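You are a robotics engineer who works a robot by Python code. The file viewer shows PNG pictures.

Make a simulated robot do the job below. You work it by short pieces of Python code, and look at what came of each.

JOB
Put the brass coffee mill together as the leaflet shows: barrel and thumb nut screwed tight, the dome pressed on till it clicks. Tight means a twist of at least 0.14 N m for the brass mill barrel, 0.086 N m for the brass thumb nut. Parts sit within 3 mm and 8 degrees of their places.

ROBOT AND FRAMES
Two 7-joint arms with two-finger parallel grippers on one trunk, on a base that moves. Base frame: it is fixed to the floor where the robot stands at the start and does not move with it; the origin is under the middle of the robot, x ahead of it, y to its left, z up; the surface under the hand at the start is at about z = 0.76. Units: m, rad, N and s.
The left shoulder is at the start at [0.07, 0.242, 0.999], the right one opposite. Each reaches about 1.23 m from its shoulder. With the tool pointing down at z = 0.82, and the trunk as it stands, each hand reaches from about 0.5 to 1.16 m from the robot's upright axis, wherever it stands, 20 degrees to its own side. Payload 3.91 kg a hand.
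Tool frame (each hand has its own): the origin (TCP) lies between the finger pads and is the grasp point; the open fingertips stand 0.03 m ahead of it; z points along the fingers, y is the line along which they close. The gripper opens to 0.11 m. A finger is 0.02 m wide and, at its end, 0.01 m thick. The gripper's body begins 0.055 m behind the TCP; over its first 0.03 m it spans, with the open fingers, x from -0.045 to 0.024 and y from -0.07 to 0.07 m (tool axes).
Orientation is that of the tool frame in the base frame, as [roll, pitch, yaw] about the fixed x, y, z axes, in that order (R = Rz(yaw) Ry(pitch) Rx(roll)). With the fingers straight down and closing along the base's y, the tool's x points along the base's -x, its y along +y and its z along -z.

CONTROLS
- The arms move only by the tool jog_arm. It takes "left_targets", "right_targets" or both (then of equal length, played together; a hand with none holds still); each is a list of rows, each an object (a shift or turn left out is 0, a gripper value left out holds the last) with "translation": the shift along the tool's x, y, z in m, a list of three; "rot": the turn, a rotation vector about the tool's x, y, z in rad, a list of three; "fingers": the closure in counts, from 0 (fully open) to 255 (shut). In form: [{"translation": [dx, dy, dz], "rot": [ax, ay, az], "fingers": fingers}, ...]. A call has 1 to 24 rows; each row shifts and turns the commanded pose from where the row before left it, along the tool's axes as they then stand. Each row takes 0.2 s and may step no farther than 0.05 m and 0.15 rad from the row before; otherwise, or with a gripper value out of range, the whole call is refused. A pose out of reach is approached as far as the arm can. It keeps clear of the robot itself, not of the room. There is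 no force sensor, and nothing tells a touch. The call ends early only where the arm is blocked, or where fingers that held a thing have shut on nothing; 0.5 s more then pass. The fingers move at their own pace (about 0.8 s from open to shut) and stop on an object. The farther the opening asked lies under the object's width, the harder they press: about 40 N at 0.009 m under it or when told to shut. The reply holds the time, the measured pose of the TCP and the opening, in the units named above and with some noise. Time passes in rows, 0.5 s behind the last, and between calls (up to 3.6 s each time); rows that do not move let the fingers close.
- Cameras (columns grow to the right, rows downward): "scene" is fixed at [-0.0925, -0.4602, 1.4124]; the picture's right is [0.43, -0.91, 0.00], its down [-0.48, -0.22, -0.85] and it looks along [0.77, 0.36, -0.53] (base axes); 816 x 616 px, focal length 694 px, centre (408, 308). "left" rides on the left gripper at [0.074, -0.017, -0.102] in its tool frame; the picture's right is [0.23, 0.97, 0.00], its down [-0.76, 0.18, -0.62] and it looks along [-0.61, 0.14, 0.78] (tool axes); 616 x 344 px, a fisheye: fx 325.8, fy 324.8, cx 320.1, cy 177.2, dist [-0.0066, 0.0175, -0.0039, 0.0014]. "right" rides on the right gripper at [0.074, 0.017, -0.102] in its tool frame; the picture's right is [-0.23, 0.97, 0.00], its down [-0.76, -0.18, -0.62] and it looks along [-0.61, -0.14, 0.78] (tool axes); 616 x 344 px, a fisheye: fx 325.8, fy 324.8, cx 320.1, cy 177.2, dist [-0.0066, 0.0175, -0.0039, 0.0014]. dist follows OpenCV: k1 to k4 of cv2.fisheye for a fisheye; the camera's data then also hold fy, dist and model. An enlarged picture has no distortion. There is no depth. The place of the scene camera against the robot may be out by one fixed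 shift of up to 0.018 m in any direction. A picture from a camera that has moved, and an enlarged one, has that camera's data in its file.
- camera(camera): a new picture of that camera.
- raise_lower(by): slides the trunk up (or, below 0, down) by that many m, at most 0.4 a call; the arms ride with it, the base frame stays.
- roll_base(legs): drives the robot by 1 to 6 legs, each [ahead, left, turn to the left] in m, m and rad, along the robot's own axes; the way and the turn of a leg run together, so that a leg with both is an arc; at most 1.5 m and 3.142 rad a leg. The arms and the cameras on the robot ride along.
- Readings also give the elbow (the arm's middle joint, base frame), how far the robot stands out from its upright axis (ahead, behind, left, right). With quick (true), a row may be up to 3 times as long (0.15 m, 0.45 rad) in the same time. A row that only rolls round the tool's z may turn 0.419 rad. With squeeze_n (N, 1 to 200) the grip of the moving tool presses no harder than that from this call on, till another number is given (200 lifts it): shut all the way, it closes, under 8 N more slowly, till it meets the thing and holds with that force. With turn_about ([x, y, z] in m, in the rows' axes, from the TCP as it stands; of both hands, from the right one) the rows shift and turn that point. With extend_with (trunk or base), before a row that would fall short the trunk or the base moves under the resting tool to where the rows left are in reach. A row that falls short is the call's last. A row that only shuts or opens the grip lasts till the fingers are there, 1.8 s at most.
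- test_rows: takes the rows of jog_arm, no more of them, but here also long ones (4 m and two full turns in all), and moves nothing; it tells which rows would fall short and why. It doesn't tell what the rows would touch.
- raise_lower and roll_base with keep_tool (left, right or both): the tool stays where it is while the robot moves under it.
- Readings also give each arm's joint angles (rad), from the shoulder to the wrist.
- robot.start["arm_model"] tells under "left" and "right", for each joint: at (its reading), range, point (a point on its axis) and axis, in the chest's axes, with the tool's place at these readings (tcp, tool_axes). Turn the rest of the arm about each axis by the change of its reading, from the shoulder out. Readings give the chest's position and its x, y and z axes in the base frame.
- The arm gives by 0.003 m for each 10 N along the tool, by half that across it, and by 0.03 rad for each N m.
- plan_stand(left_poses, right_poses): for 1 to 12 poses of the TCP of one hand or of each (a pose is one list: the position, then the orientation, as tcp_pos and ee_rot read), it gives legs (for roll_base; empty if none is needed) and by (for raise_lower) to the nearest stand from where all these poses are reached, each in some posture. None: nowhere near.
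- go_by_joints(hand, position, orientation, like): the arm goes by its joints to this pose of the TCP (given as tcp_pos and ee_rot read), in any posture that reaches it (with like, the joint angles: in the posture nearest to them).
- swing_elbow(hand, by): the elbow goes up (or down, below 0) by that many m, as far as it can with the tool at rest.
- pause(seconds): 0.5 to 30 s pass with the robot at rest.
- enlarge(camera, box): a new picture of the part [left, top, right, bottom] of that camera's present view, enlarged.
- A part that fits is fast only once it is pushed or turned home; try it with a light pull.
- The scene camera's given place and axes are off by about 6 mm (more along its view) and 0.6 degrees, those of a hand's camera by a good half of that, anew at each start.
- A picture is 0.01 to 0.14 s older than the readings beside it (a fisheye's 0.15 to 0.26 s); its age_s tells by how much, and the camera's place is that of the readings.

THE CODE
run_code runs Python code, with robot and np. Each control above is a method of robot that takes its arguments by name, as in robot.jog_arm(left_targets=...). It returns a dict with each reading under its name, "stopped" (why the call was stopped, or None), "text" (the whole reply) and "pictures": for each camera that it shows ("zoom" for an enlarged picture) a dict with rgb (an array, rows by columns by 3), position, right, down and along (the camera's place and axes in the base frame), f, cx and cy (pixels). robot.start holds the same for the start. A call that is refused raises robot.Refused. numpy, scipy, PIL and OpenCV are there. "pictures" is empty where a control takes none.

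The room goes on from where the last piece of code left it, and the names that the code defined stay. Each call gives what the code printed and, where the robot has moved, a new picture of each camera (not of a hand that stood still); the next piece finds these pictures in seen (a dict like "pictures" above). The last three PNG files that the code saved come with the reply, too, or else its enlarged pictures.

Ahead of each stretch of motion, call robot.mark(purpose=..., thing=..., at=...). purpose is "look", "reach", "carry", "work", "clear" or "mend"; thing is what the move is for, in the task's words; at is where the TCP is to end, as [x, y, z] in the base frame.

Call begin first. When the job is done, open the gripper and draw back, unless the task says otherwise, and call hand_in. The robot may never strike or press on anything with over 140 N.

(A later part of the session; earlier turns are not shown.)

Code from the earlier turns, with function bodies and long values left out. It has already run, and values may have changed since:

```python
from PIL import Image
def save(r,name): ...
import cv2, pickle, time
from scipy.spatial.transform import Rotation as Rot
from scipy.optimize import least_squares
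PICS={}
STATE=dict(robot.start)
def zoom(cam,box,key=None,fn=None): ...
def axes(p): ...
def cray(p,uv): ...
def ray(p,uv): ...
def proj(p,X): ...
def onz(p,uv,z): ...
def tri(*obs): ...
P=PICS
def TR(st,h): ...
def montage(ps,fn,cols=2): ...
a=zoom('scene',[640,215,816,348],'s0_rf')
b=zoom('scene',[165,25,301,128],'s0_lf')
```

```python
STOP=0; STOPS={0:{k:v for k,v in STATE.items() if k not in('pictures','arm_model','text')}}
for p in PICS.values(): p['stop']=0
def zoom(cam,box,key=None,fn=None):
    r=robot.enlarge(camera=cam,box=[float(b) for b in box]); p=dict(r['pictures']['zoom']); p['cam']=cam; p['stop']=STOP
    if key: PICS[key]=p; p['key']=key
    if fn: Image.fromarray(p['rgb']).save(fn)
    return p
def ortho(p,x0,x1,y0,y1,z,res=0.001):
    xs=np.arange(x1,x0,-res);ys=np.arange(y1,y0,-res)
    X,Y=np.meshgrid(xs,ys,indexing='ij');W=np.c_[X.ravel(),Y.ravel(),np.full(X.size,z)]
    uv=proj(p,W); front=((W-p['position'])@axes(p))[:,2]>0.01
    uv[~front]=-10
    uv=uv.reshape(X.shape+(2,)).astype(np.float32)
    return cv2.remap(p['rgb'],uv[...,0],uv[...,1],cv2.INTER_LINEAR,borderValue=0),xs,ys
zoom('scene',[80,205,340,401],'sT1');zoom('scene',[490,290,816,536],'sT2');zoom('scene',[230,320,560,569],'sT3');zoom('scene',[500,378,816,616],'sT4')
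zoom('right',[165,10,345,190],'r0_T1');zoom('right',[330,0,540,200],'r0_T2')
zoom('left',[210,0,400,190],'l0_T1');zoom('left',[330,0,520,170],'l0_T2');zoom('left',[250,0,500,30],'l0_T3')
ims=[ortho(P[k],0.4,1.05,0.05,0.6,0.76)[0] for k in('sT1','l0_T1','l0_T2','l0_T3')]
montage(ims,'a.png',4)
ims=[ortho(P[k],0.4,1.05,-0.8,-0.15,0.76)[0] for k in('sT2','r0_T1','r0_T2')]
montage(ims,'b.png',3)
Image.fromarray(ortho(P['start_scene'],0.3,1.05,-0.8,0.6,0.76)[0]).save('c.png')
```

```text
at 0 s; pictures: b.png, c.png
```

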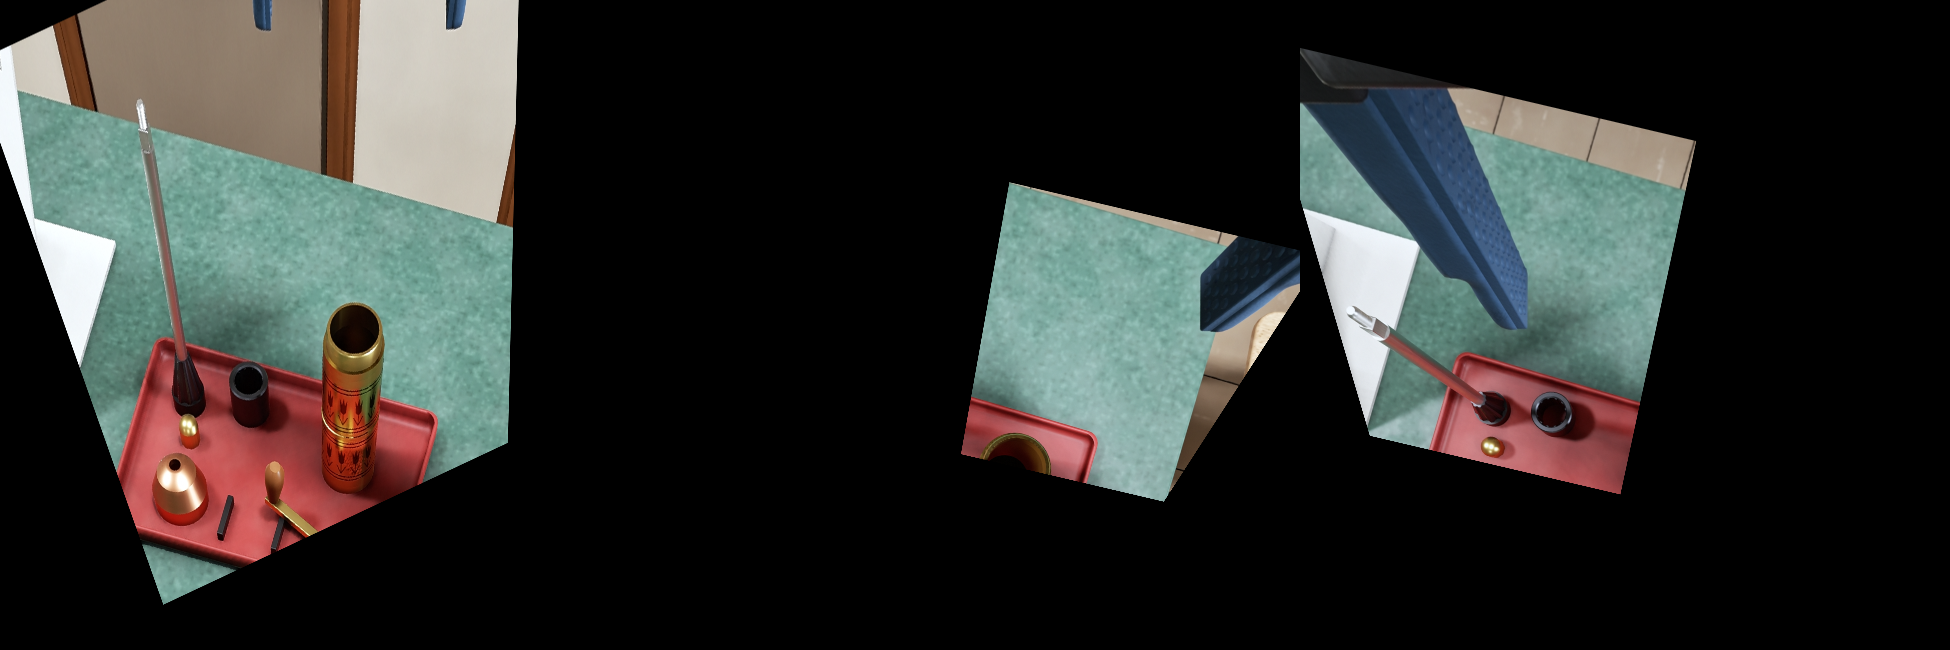

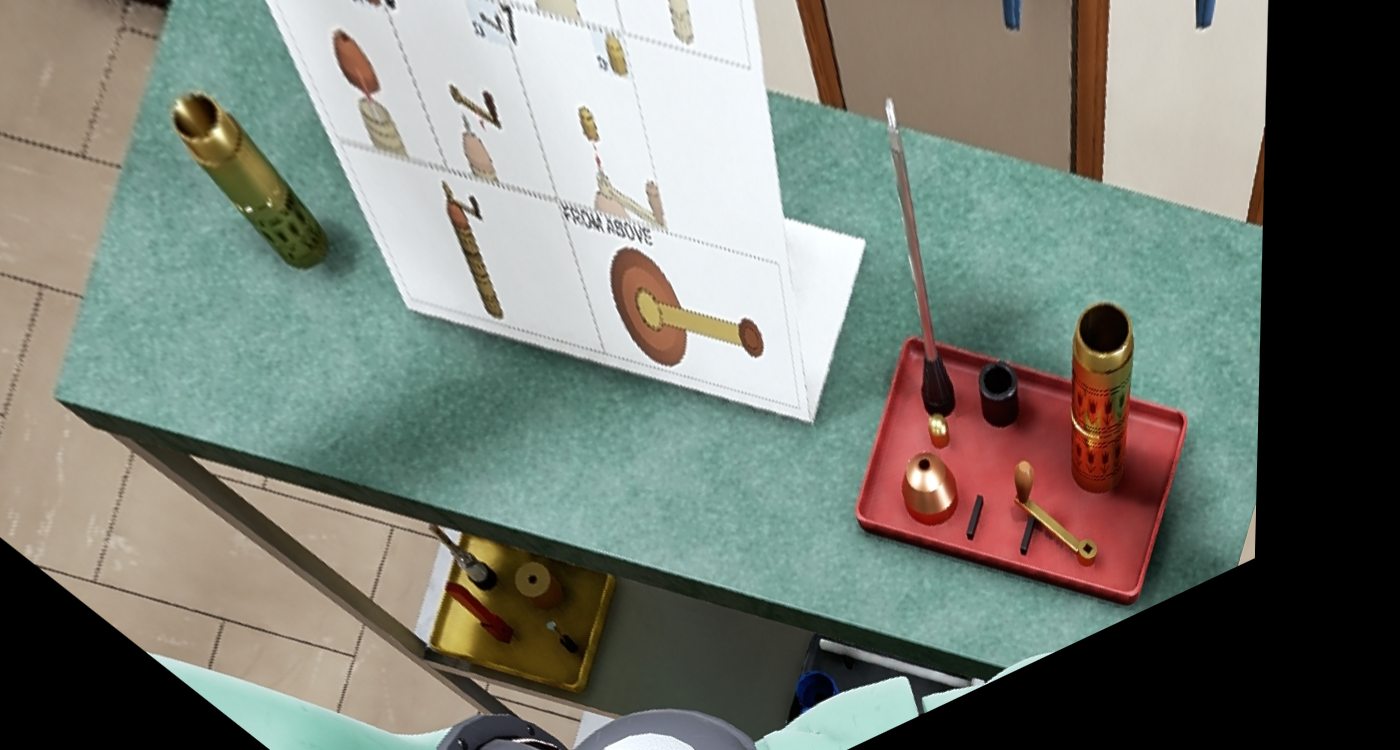

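```python
from scipy.sparse import lil_matrix
def green(im):
    h=cv2.cvtColor(im,cv2.COLOR_RGB2HSV); m=((h[...,0]>65)&(h[...,0]<95)&(h[...,1]>25)&(h[...,2]>40)).astype(np.uint8)
    return cv2.erode(cv2.morphologyEx(m,cv2.MORPH_CLOSE,np.ones((3,3),np.uint8)),np.ones((7,7),np.uint8))
def hp(im):
    m=green(im).astype(np.float32); g=np.log(im.astype(np.float32).mean(2)+5)
    def nb(s): return cv2.GaussianBlur(g*m,(0,0),s)/(cv2.GaussianBlur(m,(0,0),s)+1e-4)
    return ((nb(1.2)-nb(5))*m).astype(np.float32),m
def tmatch(pa,pb,box,z=0.76,S=22,H=20,step=25,thr=0.6):
    A,xs,ys=ortho(pa,*box,z);B,_,_=ortho(pb,*box,z);A,ma=hp(A);B,mb=hp(B);out=[]
    for i in range(S+H,len(xs)-S-H,step):
        for j in range(S+H,len(ys)-S-H,step):
            if ma[i-H:i+H+1,j-H:j+H+1].mean()<0.97 or mb[i-H:i+H+1,j-H:j+H+1].mean()<0.6: continue
            c=cv2.matchTemplate(B[i-H-S:i+H+S+1,j-H-S:j+H+S+1],A[i-H:i+H+1,j-H:j+H+1],cv2.TM_CCOEFF_NORMED)
            _,mx,_,(u,v)=cv2.minMaxLoc(c)
            if mx<thr or min(u,v)<1 or max(u,v)>2*S-1: continue
            if mb[i+v-S-H:i+v-S+H+1,j+u-S-H:j+u-S+H+1].mean()<0.95: continue
            du=0.5*(c[v,u-1]-c[v,u+1])/(c[v,u-1]-2*mx+c[v,u+1]);dv=0.5*(c[v-1,u]-c[v+1,u])/(c[v-1,u]-2*mx+c[v+1,u])
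            Xa=np.array([xs[i],ys[j],z]);Xb=Xa-0.001*np.array([v+dv-S,u+du-S,0])
            out.append((proj(pa,Xa)[0],proj(pb,Xb)[0],mx,Xb-Xa,Xa))
    return out
TM=[]
for a,b,box in [('sT1','l0_T1',(0.5,1.1,0.05,0.6)),('sT1','l0_T2',(0.5,1.1,0.05,0.6)),('sT1','l0_T3',(0.5,1.1,0.05,0.6)),('sT2','r0_T1',(0.4,1.05,-0.8,-0.15)),('sT2','r0_T2',(0.4,1.05,-0.8,-0.15)),('sT2','r0_barrel',(0.4,1.05,-0.8,-0.15))]:
    m=tmatch(P[a],P[b],box); print(a,b,len(m),np.mean([x[2] for x in m]),np.mean([x[3] for x in m],0),np.std([x[3] for x in m],0))
    if m: TM.append((a,b,np.array([x[0] for x in m]),np.array([x[1] for x in m])))
```

```text
sT1 l0_T1 13 0.9535824794035691 [0.0065 0.0125 0.    ] [0.0006 0.001  0.    ]
sT1 l0_T2 13 0.8997570597208463 [0.0057 0.0118 0.    ] [0.0015 0.0017 0.    ]
sT1 l0_T3 28 0.8038286566734314 [0.0022 0.0072 0.    ] [0.0014 0.0017 0.    ]
sT2 r0_T1 25 0.9647580647468567 [-0.004  -0.0084  0.    ] [0.0014 0.0004 0.    ]
sT2 r0_T2 24 0.9644087304671606 [-0.0012 -0.0069  0.    ] [0.0011 0.0006 0.    ]
sT2 r0_barrel 11 0.9491878693754022 [-0.005  -0.0078  0.    ] [0.0013 0.0007 0.    ]
at 0 s; pictures: none, as the robot has not moved
```

```python
def rv(v): return Rot.from_rotvec(v).as_matrix()
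MOUNT={}
for h in('left','right'):
    t,R=TR(STOPS[0],h); MOUNT[h]=((P['start_'+h]['position']-t)@R, R.T@axes(P['start_'+h]))
SC0=(np.array(P['start_scene']['position'],float),axes(P['start_scene']))
V={};PRI={}
def var(n,v,s): 
    if n not in V: V[n]=np.array(v,float)
    PRI[n]=(np.array(v,float),np.array(s,float)*np.ones(len(v)))
var('scene',[0]*6,[.012]*3+[.012]*3)
for h in('left','right'): var('m'+h,[0]*6,[.003]*3+[.006]*3)
var('zt',[0.76],0.004)
var('screw',[0.02,0.048,0.026,-0.066],0.005)
var('pad',[0.0105,0.0005,0.03],[0.001,0.0006,0.0006])
def tool(s,h,V=V):
    t,R=TR(STOPS[s],h); d=V.get(('n',s,h))
    return (t,R) if d is None else (t+d[:3],rv(d[3:])@R)
def campose(cam,s,V=V):
    if cam=='scene': d=V['scene']; return SC0[0]+d[:3],rv(d[3:])@SC0[1]
    t,R=tool(s,cam,V);d=V['m'+cam]
    return t+R@(MOUNT[cam][0]+d[:3]),R@rv(d[3:])@MOUNT[cam][1]
def cal(p):
    if isinstance(p,str): p=P[p]
    o,M=campose(p['cam'],p['stop']); return dict(p,position=o,right=M[:,0],down=M[:,1],along=M[:,2])
def gpt(n,w,V):
    if n[0]=='s': s=V['screw']; return np.array([s[0],(1 if n[1]=='+' else -1)*s[int(n[2])],s[3]])
    q=V['pad']; return np.array([(1 if n[1]=='+' else -1)*q[0],(1 if n[2]=='+' else -1)*(w/2+q[1]),q[2]])
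GO=[] # pic, hand, feature, uv, sigma px
def go_add(k,h,d,s=1.5):
    for n,uv in d.items(): GO.append((k,h,n,uv,s if n[0]=='s' else s*1.5))
go_add('r0_fA','right',{'c+-':(490,56),'c--':(541,147),'s-1':(95,549),'s-2':(356,514)})
go_add('r0_fB','right',{'c++':(143,80),'c-+':(144,182),'s+2':(77,522),'s+1':(402,478)})
go_add('l0_fA','left',{'c+-':(480,76),'c--':(480,183),'s-1':(224,492),'s-2':(542,537)})
go_add('l0_fB','left',{'c++':(143,56),'c-+':(92,149),'s+2':(212,500),'s+1':(464,535)})
go_add('s0_rf','right',{'s+1':(201,155),'s+2':(300,173),'s-2':(551,218),'s-1':(657,237),'c++':(86,476),'c+-':(592,587)})
go_add('s0_lf','left',{'s+1':(210,199),'s+2':(274,207),'s-2':(433,225),'s-1':(500,233),'c++':(270,544),'c-+':(312,528),'c+-':(604,594)})
WO=[] # name,pic,uv,sig
def wo_add(n,obs,s=2):
    X,_=tri(*[(cal(k),uv) for k,uv in obs]+[(cal(k),uv) for m,k,uv,_ in WO if m==n]); var(('w',n),X,0.05)
    for k,uv in obs: WO.append((n,k,uv,s))
wo_add('sptop0',[('s_sptop',(413,94)),('r0_sptop',(344,385))],1.5)
wo_add('knob0',[('s_crank',(392,89)),('r0_barrel',(425,29))],1.5)
wo_add('lfc',[('s_sptop',(196,328)),('r0_sptop',(130,576))],2)
EXTRA=[]
NS=[.0004]*3+[.0015]*3
def BA(verbose=True,fix=()):
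    used=set()
    for a,b,_,_ in TM:
        for k in(a,b): used.add((P[k]['stop'],P[k]['cam']))
    for k,h,*_ in GO: used.add((P[k]['stop'],h)); used.add((P[k]['stop'],P[k]['cam']))
    for _,k,*_ in WO: used.add((P[k]['stop'],P[k]['cam']))
    for s,h in used:
        if h!='scene': var(('n',s,h),[0]*6,NS)
    names=[n for n in V if n not in fix]; sz=[len(V[n]) for n in names]; off=np.r_[0,np.cumsum(sz)]
    tm=[(P[a],P[b],cray(P[a],ua),cray(P[b],ub)) for a,b,ua,ub in TM]
    g=[(P[k],h,n,cray(P[k],uv)[0],s/P[k]['f']) for k,h,n,uv,s in GO]
    w=[(n,P[k],cray(P[k],uv)[0],s/P[k]['f']) for n,k,uv,s in WO]
    def res(x,parts=False):
        U=dict(V); U.update({n:x[off[i]:off[i+1]] for i,n in enumerate(names)}); C={}
        def cp(p):
            k=(p['cam'],0 if p['cam']=='scene' else p['stop'])
            if k not in C: C[k]=campose(p['cam'],p['stop'],U)
            return C[k]
        r1=[];r2=[];r3=[]
        for pa,pb,da,db in tm:
            X=[]
            for p,d in((pa,da),(pb,db)):
                o,M=cp(p);D=d@M.T;X.append(o+D*((U['zt'][0]-o[2])/D[:,2])[:,None])
            r1.append(((X[0]-X[1])[:,:2]/0.0003).ravel())
        for p,h,n,d,s in g:
            t,R=tool(p['stop'],h,U);o,M=cp(p);c=(t+R@gpt(n,STOPS[p['stop']][h+'_width'],U)-o)@M
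            r2.append((c[:2]/c[2]-d[:2]/d[2])/s)
        for n,p,d,s in w:
            o,M=cp(p);c=(U[('w',n)]-o)@M; r3.append((c[:2]/c[2]-d[:2]/d[2])/s)
        r4=[(U[n]-PRI[n][0])/PRI[n][1] for n in names]
        r5=[f(U,cp) for f in EXTRA]
        if parts: return r1,r2,r3,r4,r5
        return np.concatenate(r1+r2+r3+r4+r5)
    x0=np.concatenate([V[n] for n in names])
    s=least_squares(res,x0,x_scale=1e-3,loss='soft_l1',f_scale=2.5,max_nfev=12)
    sd=np.sqrt(np.diag(np.linalg.inv(s.jac.T@s.jac)))
    global SD; SD={}
    for i,n in enumerate(names): V[n]=s.x[off[i]:off[i+1]].copy(); SD[n]=sd[off[i]:off[i+1]]
    r=res(s.x,True)
    print('tm',np.array([np.sqrt((a**2).mean()) for a in r[0]]).round(2));print('grip',np.array([np.linalg.norm(a) for a in r[1]]).round(1));print('world',np.array([np.linalg.norm(a) for a in r[2]]).round(1));print('extra',np.array([np.sqrt((a**2).mean()) for a in r[4]]).round(2))
    if verbose:
        for n in names: print(n,V[n],SD[n])
BA()
```

```text
tm [0.56 1.16 1.04 0.5  0.68 0.59]
grip [ 1.9  1.6 12.4  7.   0.   1.7  0.8  7.3  0.9  0.7  2.   1.2  1.2  1.6  4.3  3.1  2.3  1.9  1.8  1.6  1.3  0.2  2.4  1.7  2.4  1.9  0.6  1.3  0.6]
world [ 1.2  0.7  4.7 10.4  2.7  5.3]
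extra []
scene [-0.0044 -0.0034 -0.0019  0.0034 -0.0049  0.0012] [0.0016 0.0017 0.0012 0.0004 0.0006 0.0012]
mleft [ 0.0019 -0.0013 -0.0014  0.0015  0.0004  0.0046] [0.0004 0.0002 0.0008 0.0012 0.0019 0.0017]
mright [-0.0057  0.004   0.0028 -0.0001  0.0011 -0.0033] [0.0004 0.0002 0.0008 0.0012 0.0017 0.0017]
zt [0.7618] [0.001]
screw [ 0.0224  0.0457  0.0253 -0.0644] [0.0003 0.0002 0.0001 0.0007]
pad [0.0095 0.0006 0.0292] [0.0002 0.0002 0.0007]
('w', 'sptop0') [ 0.6428 -0.3401  0.9516] [0.0006 0.0011 0.0009]
('w', 'knob0') [ 0.5269 -0.4294  0.8152] [0.0026 0.0014 0.0027]
('w', 'lfc') [ 0.8095 -0.2647  0.76  ] [0.0023 0.0012 0.0025]
('n', 0, 'left') [ 0.0012 -0.0014 -0.0014 -0.0016  0.0003 -0.0044] [0.0007 0.0009 0.0005 0.0012 0.0014 0.0019]
('n', 0, 'right') [ 0.      0.0021  0.     -0.0004  0.0013  0.0026] [0.0004 0.0013 0.0004 0.0011 0.0015 0.0016]
at 0 s; pictures: none, as the robot has not moved
```

```python
del V['screw']
for n,y in(('s+1',.046),('s+2',.025),('s-2',-.025),('s-1',-.046)): var(n,[0.0224,y,-0.0644],0.005)
def gpt(n,w,V):
    if n[0]=='s': return V[n]
    q=V['pad']; return np.array([(1 if n[1]=='+' else -1)*q[0],(1 if n[2]=='+' else -1)*(w/2+q[1]),q[2]])
NS=[.001]*3+[.003]*3
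BA()
```

```text
tm [0.43 0.57 0.72 0.23 0.21 0.24]
grip [0.1 0.4 0.3 0.1 0.2 0.8 0.1 0.3 0.2 0.2 0.3 0.2 0.8 0.4 0.  0.4 0.2 0.2 0.1 0.4 0.6 0.2 0.3 0.3 0.2 0.4 1.1 0.9 0.4]
world [0.5 0.4 0.3 0.4 1.4 2.4]
extra []
scene [-0.0076 -0.008  -0.0045  0.0049 -0.0085  0.0042] [0.0018 0.0017 0.0012 0.0004 0.0005 0.0016]
mleft [ 0.0035 -0.0013 -0.0011 -0.0012 -0.0078  0.0049] [0.0004 0.0004 0.0007 0.002  0.0024 0.0021]
mright [-0.0054  0.0036  0.0034 -0.     -0.0005 -0.0102] [0.0004 0.0004 0.0007 0.0021 0.0024 0.0023]
zt [0.7599] [0.0011]
pad [0.0097 0.0008 0.0299] [0.0001 0.0002 0.0006]
('w', 'sptop0') [ 0.6431 -0.3414  0.951 ] [0.0009 0.0009 0.001 ]
('w', 'knob0') [ 0.5308 -0.4298  0.8091] [0.001  0.001  0.0011]
('w', 'lfc') [ 0.806  -0.2656  0.7647] [0.0022 0.0011 0.0021]
('n', 0, 'left') [-0.0001 -0.0001 -0.0002 -0.0004 -0.001   0.0004] [0.0009 0.001  0.0007 0.002  0.0023 0.0021]
('n', 0, 'right') [ 0.0001  0.0001  0.0003  0.001  -0.0009 -0.0013] [0.0009 0.001  0.0007 0.002  0.0023 0.0022]
s+1 [ 0.0232  0.0461 -0.0642] [0.0005 0.0004 0.0007]
s+2 [ 0.0232  0.0253 -0.0642] [0.0004 0.0003 0.0007]
s-2 [ 0.0234 -0.0252 -0.0643] [0.0004 0.0003 0.0007]
s-1 [ 0.0234 -0.0458 -0.0643] [0.0004 0.0003 0.0007]
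at 0 s; pictures: none, as the robot has not moved
```

```python
def circ(c,r,n=120,ax=None,a0=0,a1=2*np.pi):
    a=np.linspace(a0,a1,n); X=np.c_[r*np.cos(a),r*np.sin(a),0*a]
    if ax is not None: X=X@align([0,0,1],ax).T
    return X+c
def align(a,b):
    a=np.array(a,float)/np.linalg.norm(a);b=np.array(b,float)/np.linalg.norm(b);v=np.cross(a,b);s=np.linalg.norm(v)
    return np.eye(3) if s<1e-12 else rv(v/s*np.arctan2(s,a@b))
def draw(p,curves,sc=1,crop=None,dots=True,gam=1):
    im=p['rgb'].copy(); o=np.zeros(2)
    if gam!=1: im=(255*(im/255.)**gam).astype(np.uint8)
    if crop: im=im[crop[1]:crop[3],crop[0]:crop[2]]; o=np.array(crop[:2])
    im=np.ascontiguousarray(cv2.resize(im,None,fx=sc,fy=sc,interpolation=cv2.INTER_CUBIC))
    cols=[(0,255,255),(255,0,255),(0,255,0),(60,120,255),(255,255,0)]
    for i,c in enumerate(curves):
        for u in (proj(p,c)-o+0.5)*sc-0.5:
            if np.all(np.abs(u)<1e4): cv2.circle(im,(int(round(u[0])),int(round(u[1]))),1,cols[i%5],-1)
    return im
def rz_on_axis(p,uv,xy):
    # point of the ray nearest the vertical axis: radius, height
    o,d=ray(p,uv);t=(np.array(xy)-o[:2])@d[:2]/(d[:2]@d[:2]);X=o+t*d;return np.array([np.linalg.norm(X[:2]-xy),X[2]])
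def z_on_cyl(p,uv,xy,r,near=True):
    o,d=ray(p,uv);q=o[:2]-xy;a=d[:2]@d[:2];b=2*q@d[:2];c=q@q-r*r;t=(-b+(-1 if near else 1)*np.sqrt(max(b*b-4*a*c,0)))/2/a;return (o+t*d)[2]
def fitc(p,uvs,z):
    X=np.array([onz(p,u,z)[:2] for u in uvs]);s=np.linalg.lstsq(np.c_[2*X,np.ones(len(X))],(X**2).sum(1),rcond=None)[0];return s[:2],np.sqrt(s[2]+s[:2]@s[:2])
print('cup',tri((cal('s_cup'),(392,192)),(cal('l0_cup'),(305,363))))
print('ring top',tri((cal('s_parts1'),(680,230)),(cal('r0_ring'),(146,361))))
print('barrel top',tri((cal('s_barrel'),(455,115)),(cal('r0_barrel'),(242,281))))
print('nut',tri((cal('s_parts1'),(370,280)),(cal('r0_ring'),(416,123))))
montage([draw(P['s_cup'],[],2.5,(270,140,550,480)),draw(P['l0_cup'],[],2.5,(150,145,440,485))],'a.png')
```

```text
cup (array([0.8089, 0.3029, 0.841 ]), [0.000615318214945732, 0.0006153182149454611])
ring top (array([ 0.6351, -0.4026,  0.7892]), [0.00028104075222089357, 0.0002810407522209118])
barrel top (array([ 0.578 , -0.4993,  0.8731]), [0.00028306446930448034, 0.00028306446930454377])
nut (array([ 0.6058, -0.3428,  0.7753]), [3.4692781560742203e-05, 3.469278156071968e-05])
at 0 s; pictures: a.png
```

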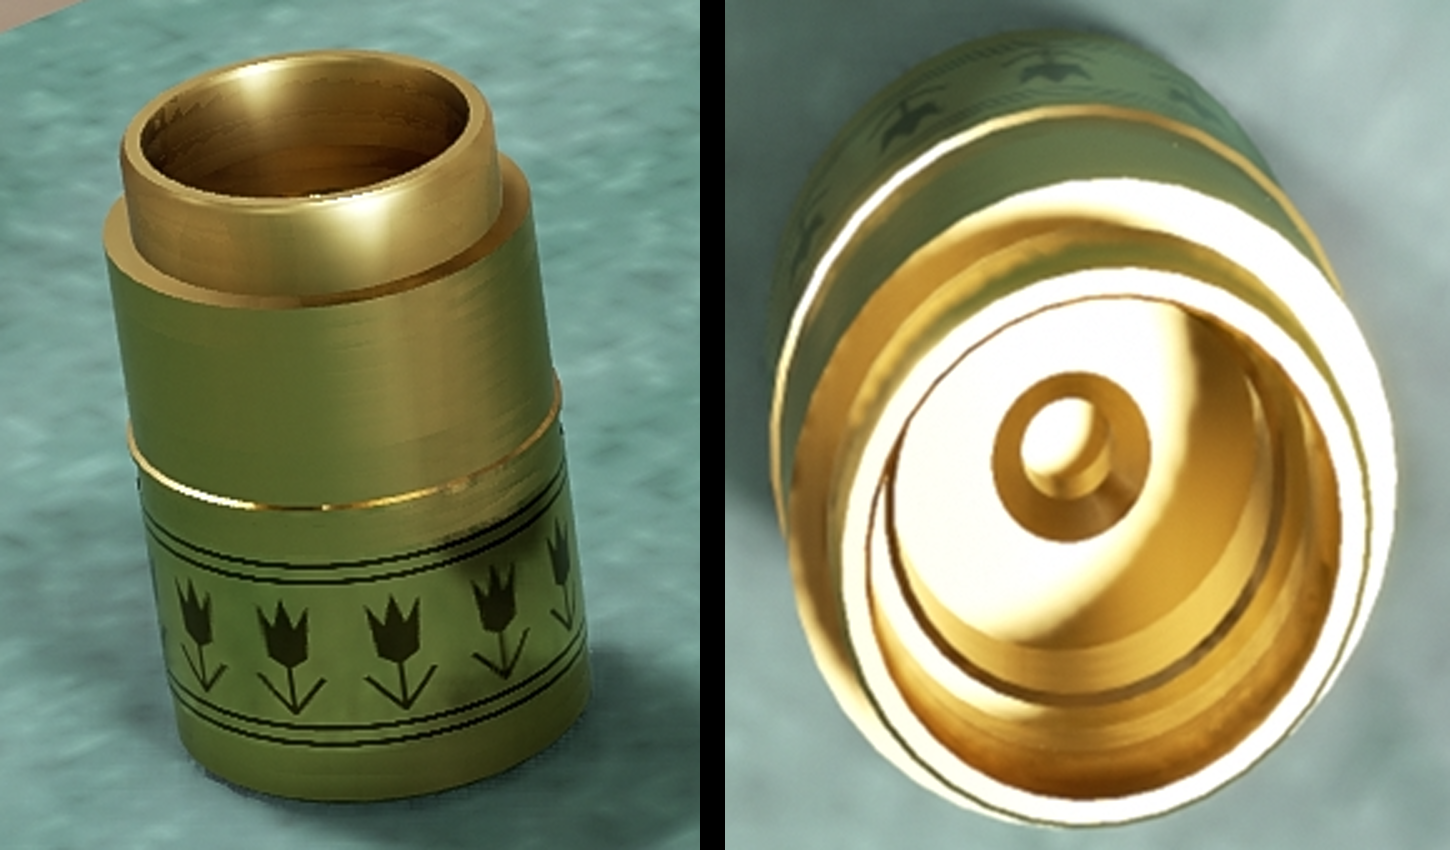

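```python
def fitrev(obs,xy0,init,fixed={}):
    # obs: name -> list of (pic, uvs); init: name -> (r,z)
    ns=list(obs);x0=np.r_[xy0,np.concatenate([init[n] for n in ns])]
    rs={n:[ray(p,u) for p,us in obs[n] for u in us] for n in ns}
    def f(x):
        r=[]
        for i,n in enumerate(ns):
            rr,z=x[2+2*i:4+2*i]
            for o,d in rs[n]: r.append((np.linalg.norm((o+d*(z-o[2])/d[2])[:2]-x[:2])-rr)/0.0003)
            fr,fz=fixed.get(n,(0.01,0.02)); r+=[(rr-init[n][0])/fr,(z-init[n][1])/fz]
        return np.array(r)
    s=least_squares(f,x0,x_scale=1e-3);print('xy',s.x[:2],'rms',np.sqrt((s.fun**2).mean()))
    for i,n in enumerate(ns): print('  ',n,s.x[2+2*i:4+2*i])
    return s.x[:2],{n:s.x[2+2*i:4+2*i] for i,n in enumerate(ns)}
def un(us,sc,o,dx=0): return [((u-dx+.5)/sc-.5+o[0],(v+.5)/sc-.5+o[1]) for u,v in us]
S=lambda us:(cal('s_cup'),un(us,2.5,(270,140)));L=lambda us:(cal('l0_cup'),un(us,2.5,(150,145),725))
cupxy,CUP=fitrev({'in':[S([(138,145),(305,197),(469,108),(320,55),(200,188),(420,163)]),L([(1120,297),(1341,520),(1090,799),(868,570),(940,376),(1270,357),(1270,718),(925,725)])],
 'sh':[S([(104,245),(280,309),(420,284),(529,195),(170,296)]),L([(1120,178),(1396,470),(787,550),(1300,245),(900,275),(870,735)])],
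 'bot':[S([(360,801),(220,778),(520,768),(588,705)]),L([(1060,30),(900,85),(1200,85)])],
 'ledge':[L([(1070,693),(893,510),(1272,440),(1210,628),(960,652)])],
 'floor':[L([(1040,647),(1259,430),(1180,590),(950,615)])],
 'cs':[L([(1078,372),(1152,450),(1066,542),(991,465)])],
 'hole':[L([(1070,396),(1112,440),(1062,486),(1021,450)])]},(0.809,0.303),
 {'in':(.019,.841),'sh':(.026,.828),'bot':(.026,.76),'ledge':(.016,.82),'floor':(.016,.81),'cs':(.007,.81),'hole':(.004,.80)},{'bot':(0.01,0.0005)})
A=cal('s_parts1');B=cal('r0_ring')
ringxy,RING=fitrev({'top':[(A,[(593,220),(767,238),(690,288),(630,273)]),(B,[(58,368),(232,350),(135,454),(158,266)])],'bot':[(A,[(670,370),(581,305),(730,352),(615,352)]),(B,[(135,250)])],'in':[(A,[(613,220),(746,235),(690,271),(672,187)]),(B,[(81,368),(209,350),(155,290),(138,432)])]},(0.635,-0.4026),{'top':(.018,.789),'bot':(.018,.763),'in':(.013,.789)})
nutxy,NUT=fitrev({'top':[(A,[(328,272),(413,282),(372,309)]),(B,[(372,130),(465,115),(405,178),(428,68)])],'bot':[(A,[(365,348),(323,315),(409,322)]),(B,[(351,128)])]},(0.606,-0.343),{'top':(.009,.775),'bot':(.009,.763)})
stxy,ST=fitrev({'top':[(A,[(338,175),(481,187),(415,229)]),(B,[(336,325),(405,398),(425,237)])],'bot':[(A,[(405,262),(335,210),(473,228)]),(B,[(320,320),(410,231)])],'ctop':[(A,[(425,101),(395,80),(454,85)]),(B,[(425,352),(470,310),(445,382)])]},(0.643,-0.341),{'top':(.015,.772),'bot':(.015,.763),'ctop':(.0065,.8)})
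C=cal('s_barrel');D=cal('r0_barrel')
barxy,BAR=fitrev({'in':[(C,[(346,95),(420,45),(563,138),(490,185),(400,160),(510,72)]),(D,[(174,280),(310,275),(242,197),(244,355)])],'sh':[(C,[(306,125),(470,243),(582,180),(370,210),(550,226)])],'bot':[(C,[(370,604),(219,490),(280,575),(450,580)])]},(0.578,-0.499),{'in':(.02,.873),'sh':(.026,.863),'bot':(.026,.763)})
```

```text
xy [0.8095 0.3027] rms 0.7706865079554559
   in [0.0198 0.8417]
   sh [0.0259 0.8296]
   bot [0.0258 0.76  ]
   ledge [0.0166 0.8212]
   floor [0.0177 0.8025]
   cs [0.0071 0.8093]
   hole [0.0039 0.8035]
xy [ 0.6356 -0.4025] rms 0.8969928297498609
   top [0.0187 0.7884]
   bot [0.0177 0.7638]
   in [0.0139 0.7891]
xy [ 0.6059 -0.3428] rms 0.7367285022625455
   top [0.0094 0.7755]
   bot [0.0094 0.7638]
xy [ 0.6434 -0.3418] rms 0.6414063141437767
   top [0.0161 0.774 ]
   bot [0.0157 0.7634]
   ctop [0.0067 0.803 ]
xy [ 0.5778 -0.499 ] rms 0.7227053800034097
   in [0.0203 0.8734]
   sh [0.0259 0.8635]
   bot [0.0249 0.7616]
at 0 s; pictures: none, as the robot has not moved
```

```python
a=zoom('left',[10,0,100,60],'l0_leaf')
b=zoom('scene',[350,175,486,278],'s_leaf2')
montage([draw(a,[],1.6),draw(b,[],3.2,(80,110,360,420))],'a.png')
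c=zoom('scene',[270,140,550,420],'s_leaf')
d=zoom('left',[100,0,280,150],'l0_leaf2')
montage([c,d],'b.png')
```

```text
at 0 s; pictures: a.png, b.png
```

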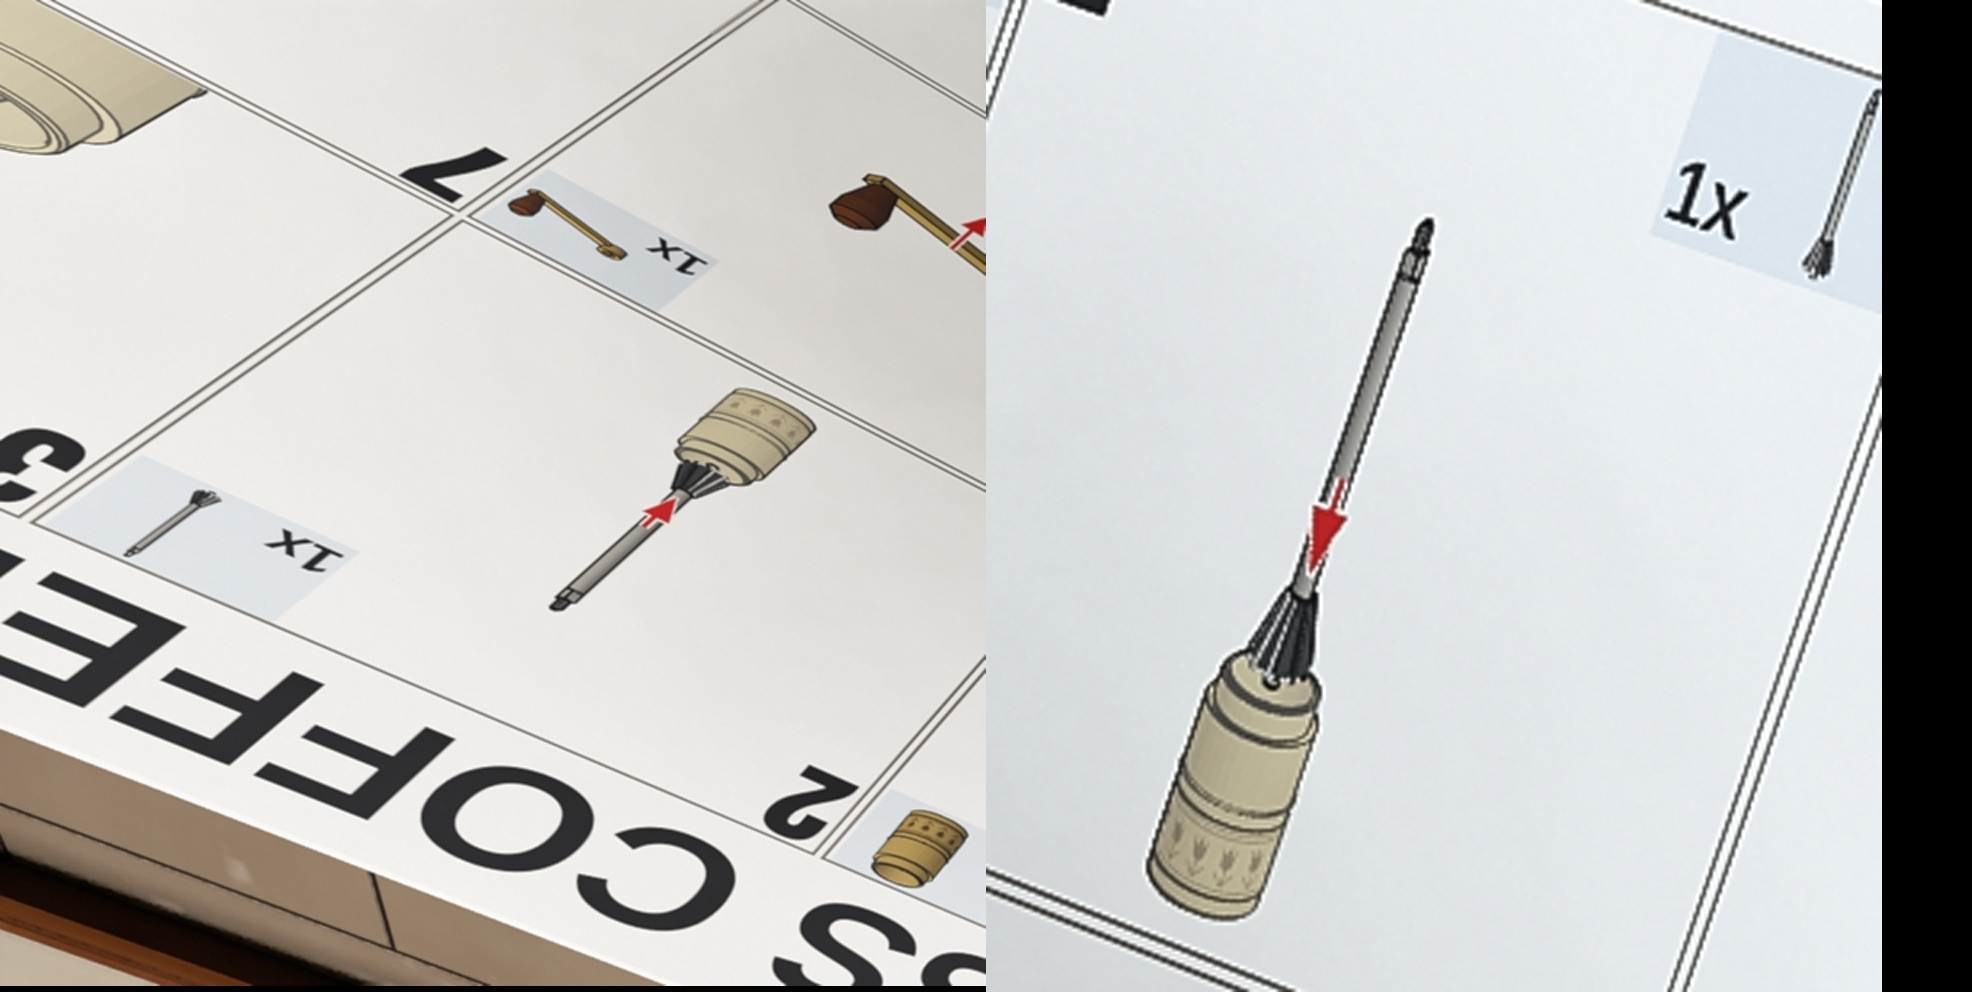

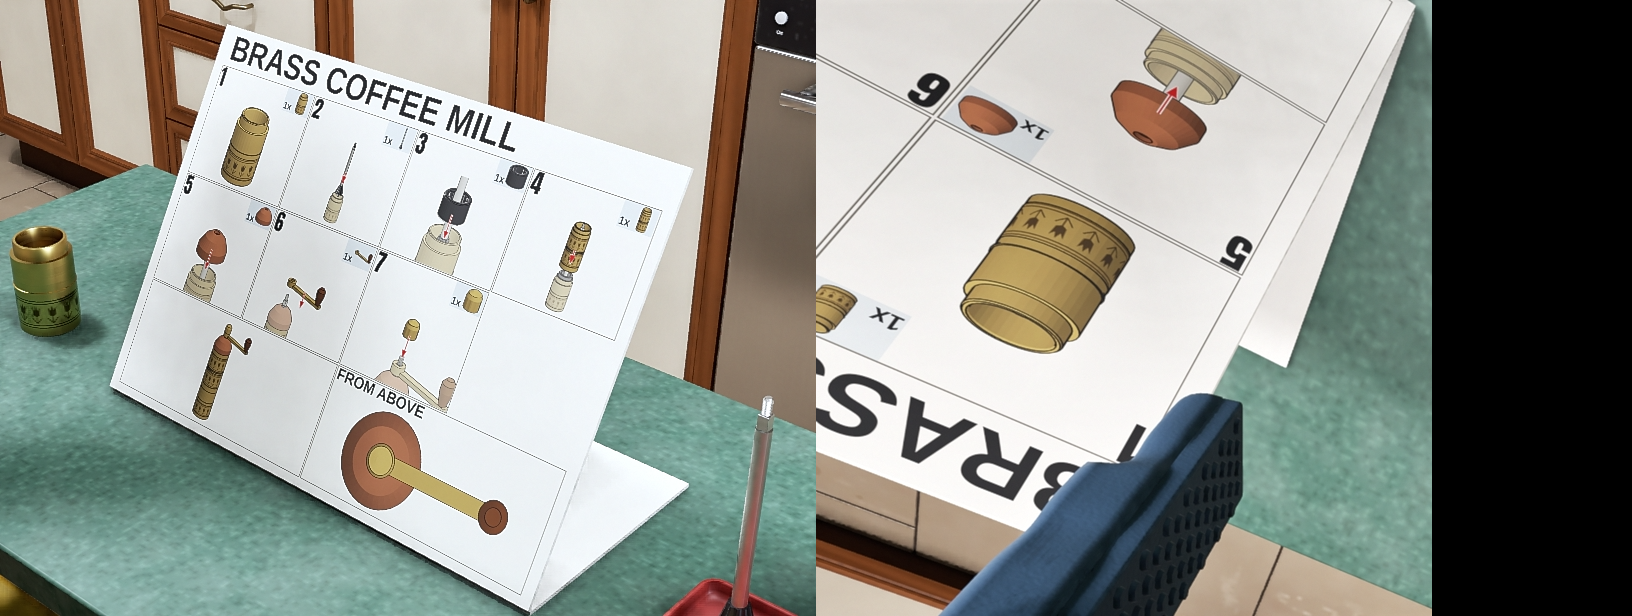

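```python
sl=cal('s_leaf');l2=cal('l0_leaf2');l1=cal('l0_leaf')
q1=tri((sl,(185,171)),(l2,(1243-816,273)));q2=tri((sl,(280,206)),(l2,(935-816,113)));q3=tri((sl,(154,279)),(l2,(1325-816,122)));q4=tri((sl,(380,247)),(l1,(460/1.6,215/1.6)))
print(q1,q2,q3,q4,sep='\n')
Q=np.array([q[0] for q in(q1,q2,q3,q4)]+[onz(sl,(530,610),0.765)]);c0=Q.mean(0);n=np.linalg.svd(Q-c0)[2][2];print(n)
def onplane(p,uv,c0,n): o,d=ray(p,uv);return o+d*((c0-o)@n)/(d@n)
LEAF=np.array([onplane(sl,u,c0,n) for u in[(227,25),(693,168),(530,610),(110,385)]]);print(LEAF)
print('foot',onz(l2,(1287-816,367),0.763))
# rectified picture of the finished mill
z1=zoom('scene',[265,260,401,363]);z1=cal(z1)
ex=(LEAF[2]-LEAF[3]);ex/=np.linalg.norm(ex);ey=LEAF[0]-LEAF[3];ey/=np.linalg.norm(ey)
def rect(p,u0,u1,v0,v1,res):
    U,W=np.meshgrid(np.arange(u0,u1,res),np.arange(v1,v0,-res));X=LEAF[3]+U.reshape(-1,1)*ex+W.reshape(-1,1)*ey;uv=proj(p,X).reshape(U.shape+(2,)).astype(np.float32);return cv2.remap(p['rgb'],uv[...,0],uv[...,1],cv2.INTER_CUBIC)
z2=cal(zoom('scene',[395,195,535,300]))
montage([rect(z1,0.07,0.15,0.0,0.1,0.0001),rect(z2,0.22,0.30,0.165,0.265,0.0001),rect(z2,0.34,0.39,0.165,0.265,0.0001)],'a.png',3)
A=cal('s_parts1')
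dxy,r=fitc(A,[(123,465),(270,578),(378,505),(170,545),(340,555)],0.763);print('dome',dxy,r)
print('dome top',rz_on_axis(A,(263,368),dxy),'cyl',z_on_cyl(A,(262,535),dxy,r),'mid',rz_on_axis(A,(261,395),dxy))
print(fitc(A,[(237,365),(291,371),(263,350),(265,387)],rz_on_axis(A,(263,368),dxy)[1]),fitc(A,[(169,385),(353,402),(265,460),(255,331)],rz_on_axis(A,(261,395),dxy)[1]))
T=cal('s_sptop');sx=np.array([0.6431,-0.3414])
for u in[(413,94),(408,140),(401,181),(377,178),(426,183),(394,130),(423,133),(386,138),(430,139)]: print(u,rz_on_axis(T,u,sx))
K=cal('s_crank')
hxy,r=fitc(K,[(577,508),(640,559),(675,535),(600,546)],0.763);print('hub',hxy,r,rz_on_axis(K,(641,484),hxy))
zh=rz_on_axis(K,(641,484),hxy)[1]
print([onz(K,u,zh) for u in[(612,476),(640,460),(670,492),(642,508)]])
```

```text
(array([0.8207, 0.1585, 0.9243]), [6.985355169514597e-05, 6.985355169508176e-05])
(array([0.7949, 0.0607, 0.9236]), [0.0016454500141367021, 0.0016454500141367039])
(array([0.7802, 0.1689, 0.8459]), [0.0003447193528870443, 0.0003447193528871172])
(array([ 0.768 , -0.0363,  0.923 ]), [0.0007459348235942872, 0.0007459348235941163])
[-0.8386  0.2339  0.4919]
[[ 0.8787  0.1484  1.0254]
 [ 0.7663 -0.2548  1.0255]
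 [ 0.6248 -0.2137  0.7647]
 [ 0.7381  0.1908  0.7654]]
foot [0.9219 0.1393 0.763 ]
dome [ 0.5474 -0.3341] 0.026739971028038254
dome top [0.0002 0.7956] cyl 0.7746639647830973 mid [0.0001 0.7881]
(array([ 0.5474, -0.3341]), np.float64(0.005536077913212726)) (array([ 0.5476, -0.3341]), np.float64(0.01908161961319953))
(413, 94) [0.0001 0.9509]
(408, 140) [0.0005 0.9396]
(401, 181) [0.0003 0.9294]
(377, 178) [0.0047 0.9293]
(426, 183) [0.0053 0.9298]
(394, 130) [0.0026 0.9416]
(423, 133) [0.0033 0.9419]
(386, 138) [0.004  0.9394]
(430, 139) [0.0048 0.9407]
hub [ 0.4874 -0.4889] 0.00884797116423987 [0.0009 0.7735]
[array([ 0.4869, -0.4847,  0.7735]), array([ 0.4929, -0.4888,  0.7735]), array([ 0.4878, -0.495 ,  0.7735]), array([ 0.4818, -0.4909,  0.7735])]
at 0 s; pictures: none, as the robot has not moved
```

View /workdir/runs/start0/a.png

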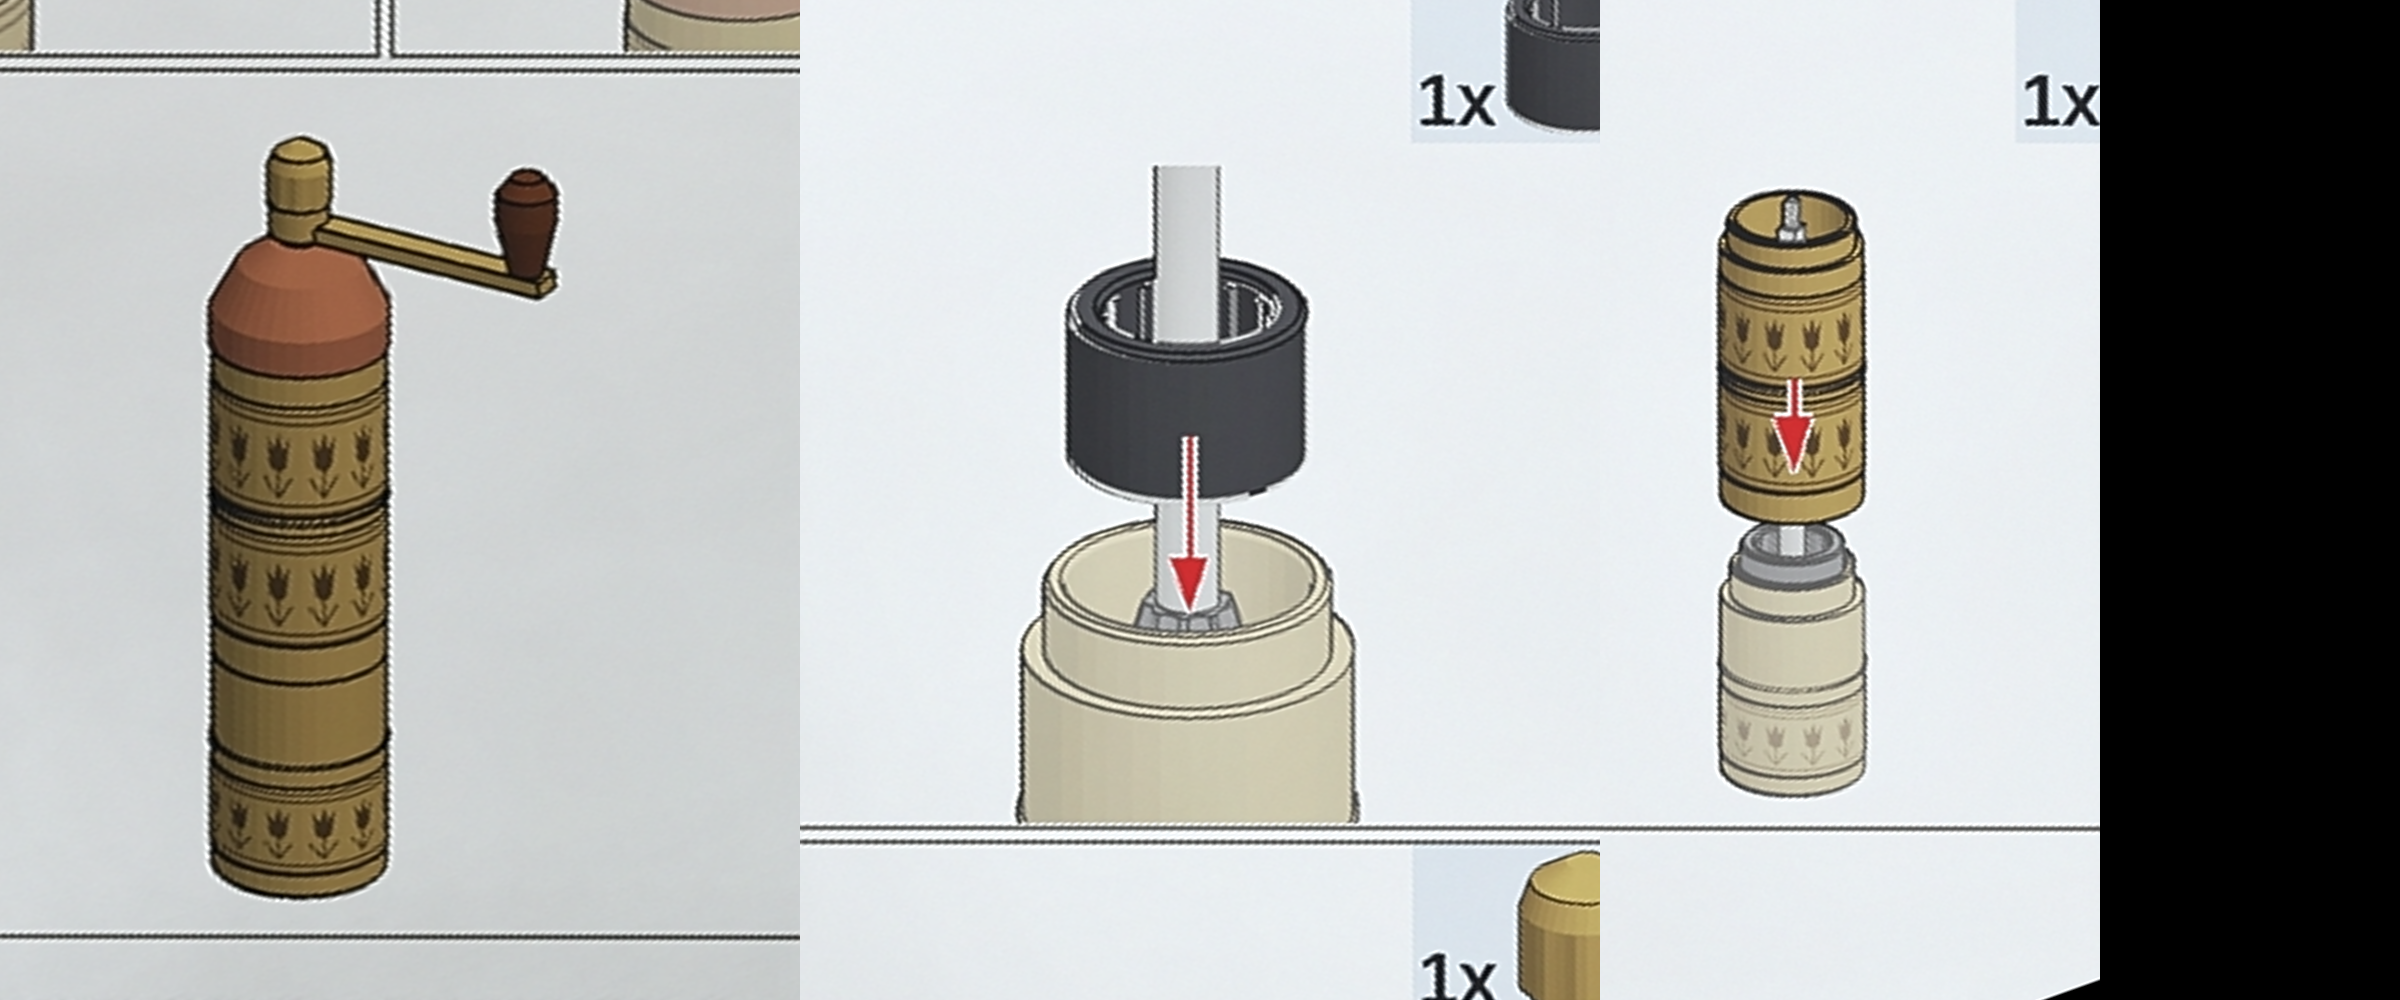

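```python
from scipy.spatial.transform import Slerp
AM=robot.start['arm_model']
def fk(h,q,st=None):
    st=st or STOPS[STOP];m=AM[h];R=np.eye(3);t=np.zeros(3);pts=[]
    for i in range(7):
        p=np.array(m['point'][i]);a=np.array(m['axis'][i]);a=a/np.linalg.norm(a);pts.append(R@p+t)
        Ri=rv(a*(q[i]-m['at'][i]));t=t+R@(p-Ri@p);R=R@Ri
    pts.append(R@np.array(m['tcp'])+t);Cx=np.array(st['chest axes']).T
    return np.array(pts)@Cx.T+st['chest position'],Cx@R@np.array(m['tool_axes']).T
for h in('left','right'): print(fk(h,STOPS[0][h+'_joint angles']))
def ik_track(h,poses,q=None):
    q=np.array(STOPS[STOP][h+'_joint angles'] if q is None else q);lo,hi=np.array(AM[h]['range']).T;out=[]
    for t,R in poses:
        q0=np.clip(q,lo+1e-3,hi-1e-3)
        def f(x): p,M=fk(h,x);return np.r_[(p[-1]-t)*100,Rot.from_matrix(M@R.T).as_rotvec()*30,(x-q0)*0.5]
        s=least_squares(f,q0,bounds=(lo,hi));q=s.x;out.append((q,np.abs(s.fun[:6]).max()))
    return out
def ori(xhead,tilt=0):
    # fingers down, tool x (camera side) toward heading xhead; then fingers swung toward that heading by tilt (camera on top)
    R0=np.array([[1,0,0],[0,-1,0],[0,0,-1.]])
    return rv([0,0,np.radians(xhead)])@rv([0,-np.radians(tilt),0])@R0
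CMD={h:TR(STOPS[0],h) for h in('left','right')}
def dense(start,wps,blend=0.5):
    ts=[start[0]]+[np.array(w[0],float) for w in wps];Rs=[start[1]]
    for w in wps: Rs.append(Rs[-1] if len(w)<2 or w[1] is None else w[1])
    n=len(ts)-1;sl=Slerp(np.arange(n+1),Rot.from_matrix(Rs));ts=np.array(ts)
    K=np.c_[ts,np.arange(n+1)];pts=[K[0]]
    for i in range(1,n):
        la=np.linalg.norm(ts[i]-ts[i-1])+1e-9;lb=np.linalg.norm(ts[i+1]-ts[i])+1e-9
        r=wps[i-1][2] if len(wps[i-1])>2 else 1
        a=K[i]+(K[i-1]-K[i])*min(blend,r/la);b=K[i]+(K[i+1]-K[i])*min(blend,r/lb)
        pts+=list(np.linspace(pts[-1],a,30)[1:]);pts+=[(1-u)**2*a+2*u*(1-u)*K[i]+u*u*b for u in np.linspace(0,1,40)[1:]]
    pts+=list(np.linspace(pts[-1],K[-1],60)[1:]);pts=np.array(pts)
    return pts[:,:3],np.clip(pts[:,3],0,n),sl
def plan(h,wps,v=0.046,w=0.138,n=None,start=None):
    T,u,sl=dense(start or CMD[h],wps);Rr=sl(u)
    c=np.r_[0,np.cumsum(np.maximum(np.linalg.norm(np.diff(T,axis=0),axis=1)/v,(Rr[1:]*Rr[:-1].inv()).magnitude()/w)+1e-9)]
    def prof(n): i=np.arange(n);return np.minimum(1,np.minimum((i+1)/2.5,(n-i)/3))
    if n is None:
        n=1
        while prof(n).sum()<c[-1]: n+=1
    s=np.cumsum(prof(n));s=s/s[-1]*c[-1]
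    return [(np.array([np.interp(x,c,T[:,k]) for k in range(3)]),sl(np.interp(x,c,u)).as_matrix()) for x in s]
def cnt(wd): return int(round(np.clip(255*(1-wd/0.11),0,255)))
def torows(h,poses,fing=None,start=None):
    t,R=start or CMD[h];rows=[]
    for i,(t2,R2) in enumerate(poses):
        r={'translation':[float(x) for x in (t2-t)@R],'rot':[float(x) for x in Rot.from_matrix(R.T@R2).as_rotvec()]}
        if fing and i in fing: r['fingers']=fing[i]
        rows.append(r);t,R=t2,R2
    return rows
def note(r):
    global STOP,STATE
    STOP+=1;STATE=r;STOPS[STOP]={k:v for k,v in r.items() if k not in('pictures','text')};STOPS[STOP]['cmd']=dict(CMD)
    for k,p in r.get('pictures',{}).items(): P['%s@%d'%(k,STOP)]=dict(p,cam=k,stop=STOP)
    print('stop',STOP,'t',r.get('time_s'),'stopped:',r['stopped'],'chest',r.get('chest position'))
    for h in('left','right'):
        t,R=TR(r,h);print(' ',h,t,'err mm',((t-CMD[h][0])*1e3).round(1),'rot mrad',(Rot.from_matrix(R@CMD[h][1].T).as_rotvec()*1e3).round(0),'w',r[h+'_width'],'q',np.round(r[h+'_joint angles'],2))
def run(left=None,right=None,lf=None,rf=None,**kw):
    a={}
    if left: a['left_targets']=torows('left',left,lf)
    if right: a['right_targets']=torows('right',right,rf)
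    r=robot.jog_arm(**a,**kw)
    if left: CMD['left']=left[-1]
    if right: CMD['right']=right[-1]
    note(r)
    if r['stopped']: print(r['text'])
    return r
CUPXY=np.array([0.8095,0.3027])
RL=ori(-90,68);LG=np.r_[CUPXY,0.790]-0.012*RL[:,2]
LPRE=LG-0.065*RL[:,2]
pl=plan('left',[([0.81,0.40,0.95],ori(-105,52)),(LPRE,RL)]);print(len(pl))
print(robot.test_rows(left_targets=torows('left',pl))['text'])
for q,e in ik_track('left',pl)[::2]: print(q.round(2),round(e,3),fk('left',q)[0][3])
```

```text
(array([[0.0698, 0.156 , 1.    ],
       [0.0698, 0.2426, 1.0001],
       [0.1857, 0.3537, 1.0237],
       [0.4774, 0.5871, 1.0949],
       [0.5948, 0.5002, 1.1696],
       [0.7871, 0.2621, 1.3165],
       [0.7876, 0.262 , 1.2615],
       [0.7887, 0.2619, 1.1265]]), array([[-1.    , -0.0015,  0.0081],
       [-0.0016,  1.    , -0.0013],
       [-0.0081, -0.0013, -1.    ]]))
(array([[ 0.0698, -0.1558,  1.    ],
       [ 0.0698, -0.2424,  1.0001],
       [ 0.1136, -0.3986,  0.9962],
       [ 0.2474, -0.7545,  1.0041],
       [ 0.3786, -0.6907,  1.0788],
       [ 0.6118, -0.4921,  1.2254],
       [ 0.6122, -0.4921,  1.1704],
       [ 0.6133, -0.4921,  1.0354]]), array([[-1.    , -0.0017,  0.0082],
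       [-0.0017,  1.    , -0.0002],
       [-0.0082, -0.0002, -1.    ]]))
17
every row is in reach
[ 1.76  0.75 -1.26  1.55  1.75 -2.01  0.91] 0.0 [0.481  0.5845 1.0888]
[ 1.71  0.78 -1.26  1.52  1.85 -1.99  1.07] 0.001 [0.4729 0.5984 1.0691]
[ 1.66  0.82 -1.25  1.48  1.96 -1.95  1.24] 0.001 [0.4604 0.6155 1.047 ]
[ 1.61  0.87 -1.24  1.45  2.07 -1.89  1.4 ] 0.001 [0.4444 0.6336 1.0253]
[ 1.55  0.92 -1.24  1.44  2.18 -1.81  1.55] 0.001 [0.4257 0.6515 1.0045]
[ 1.49  0.97 -1.23  1.43  2.28 -1.7   1.7 ] 0.001 [0.4047 0.6686 0.9852]
[ 1.42  1.02 -1.23  1.45  2.37 -1.57  1.82] 0.001 [0.3799 0.6859 0.9653]
[ 1.25  1.08 -1.21  1.49  2.48 -1.33  1.76] 0.001 [0.3467 0.7021 0.9226]
[ 1.16  1.09 -1.2   1.51  2.55 -1.21  1.72] 0.0 [0.3337 0.7055 0.9006]
at 0 s; pictures: scene
```

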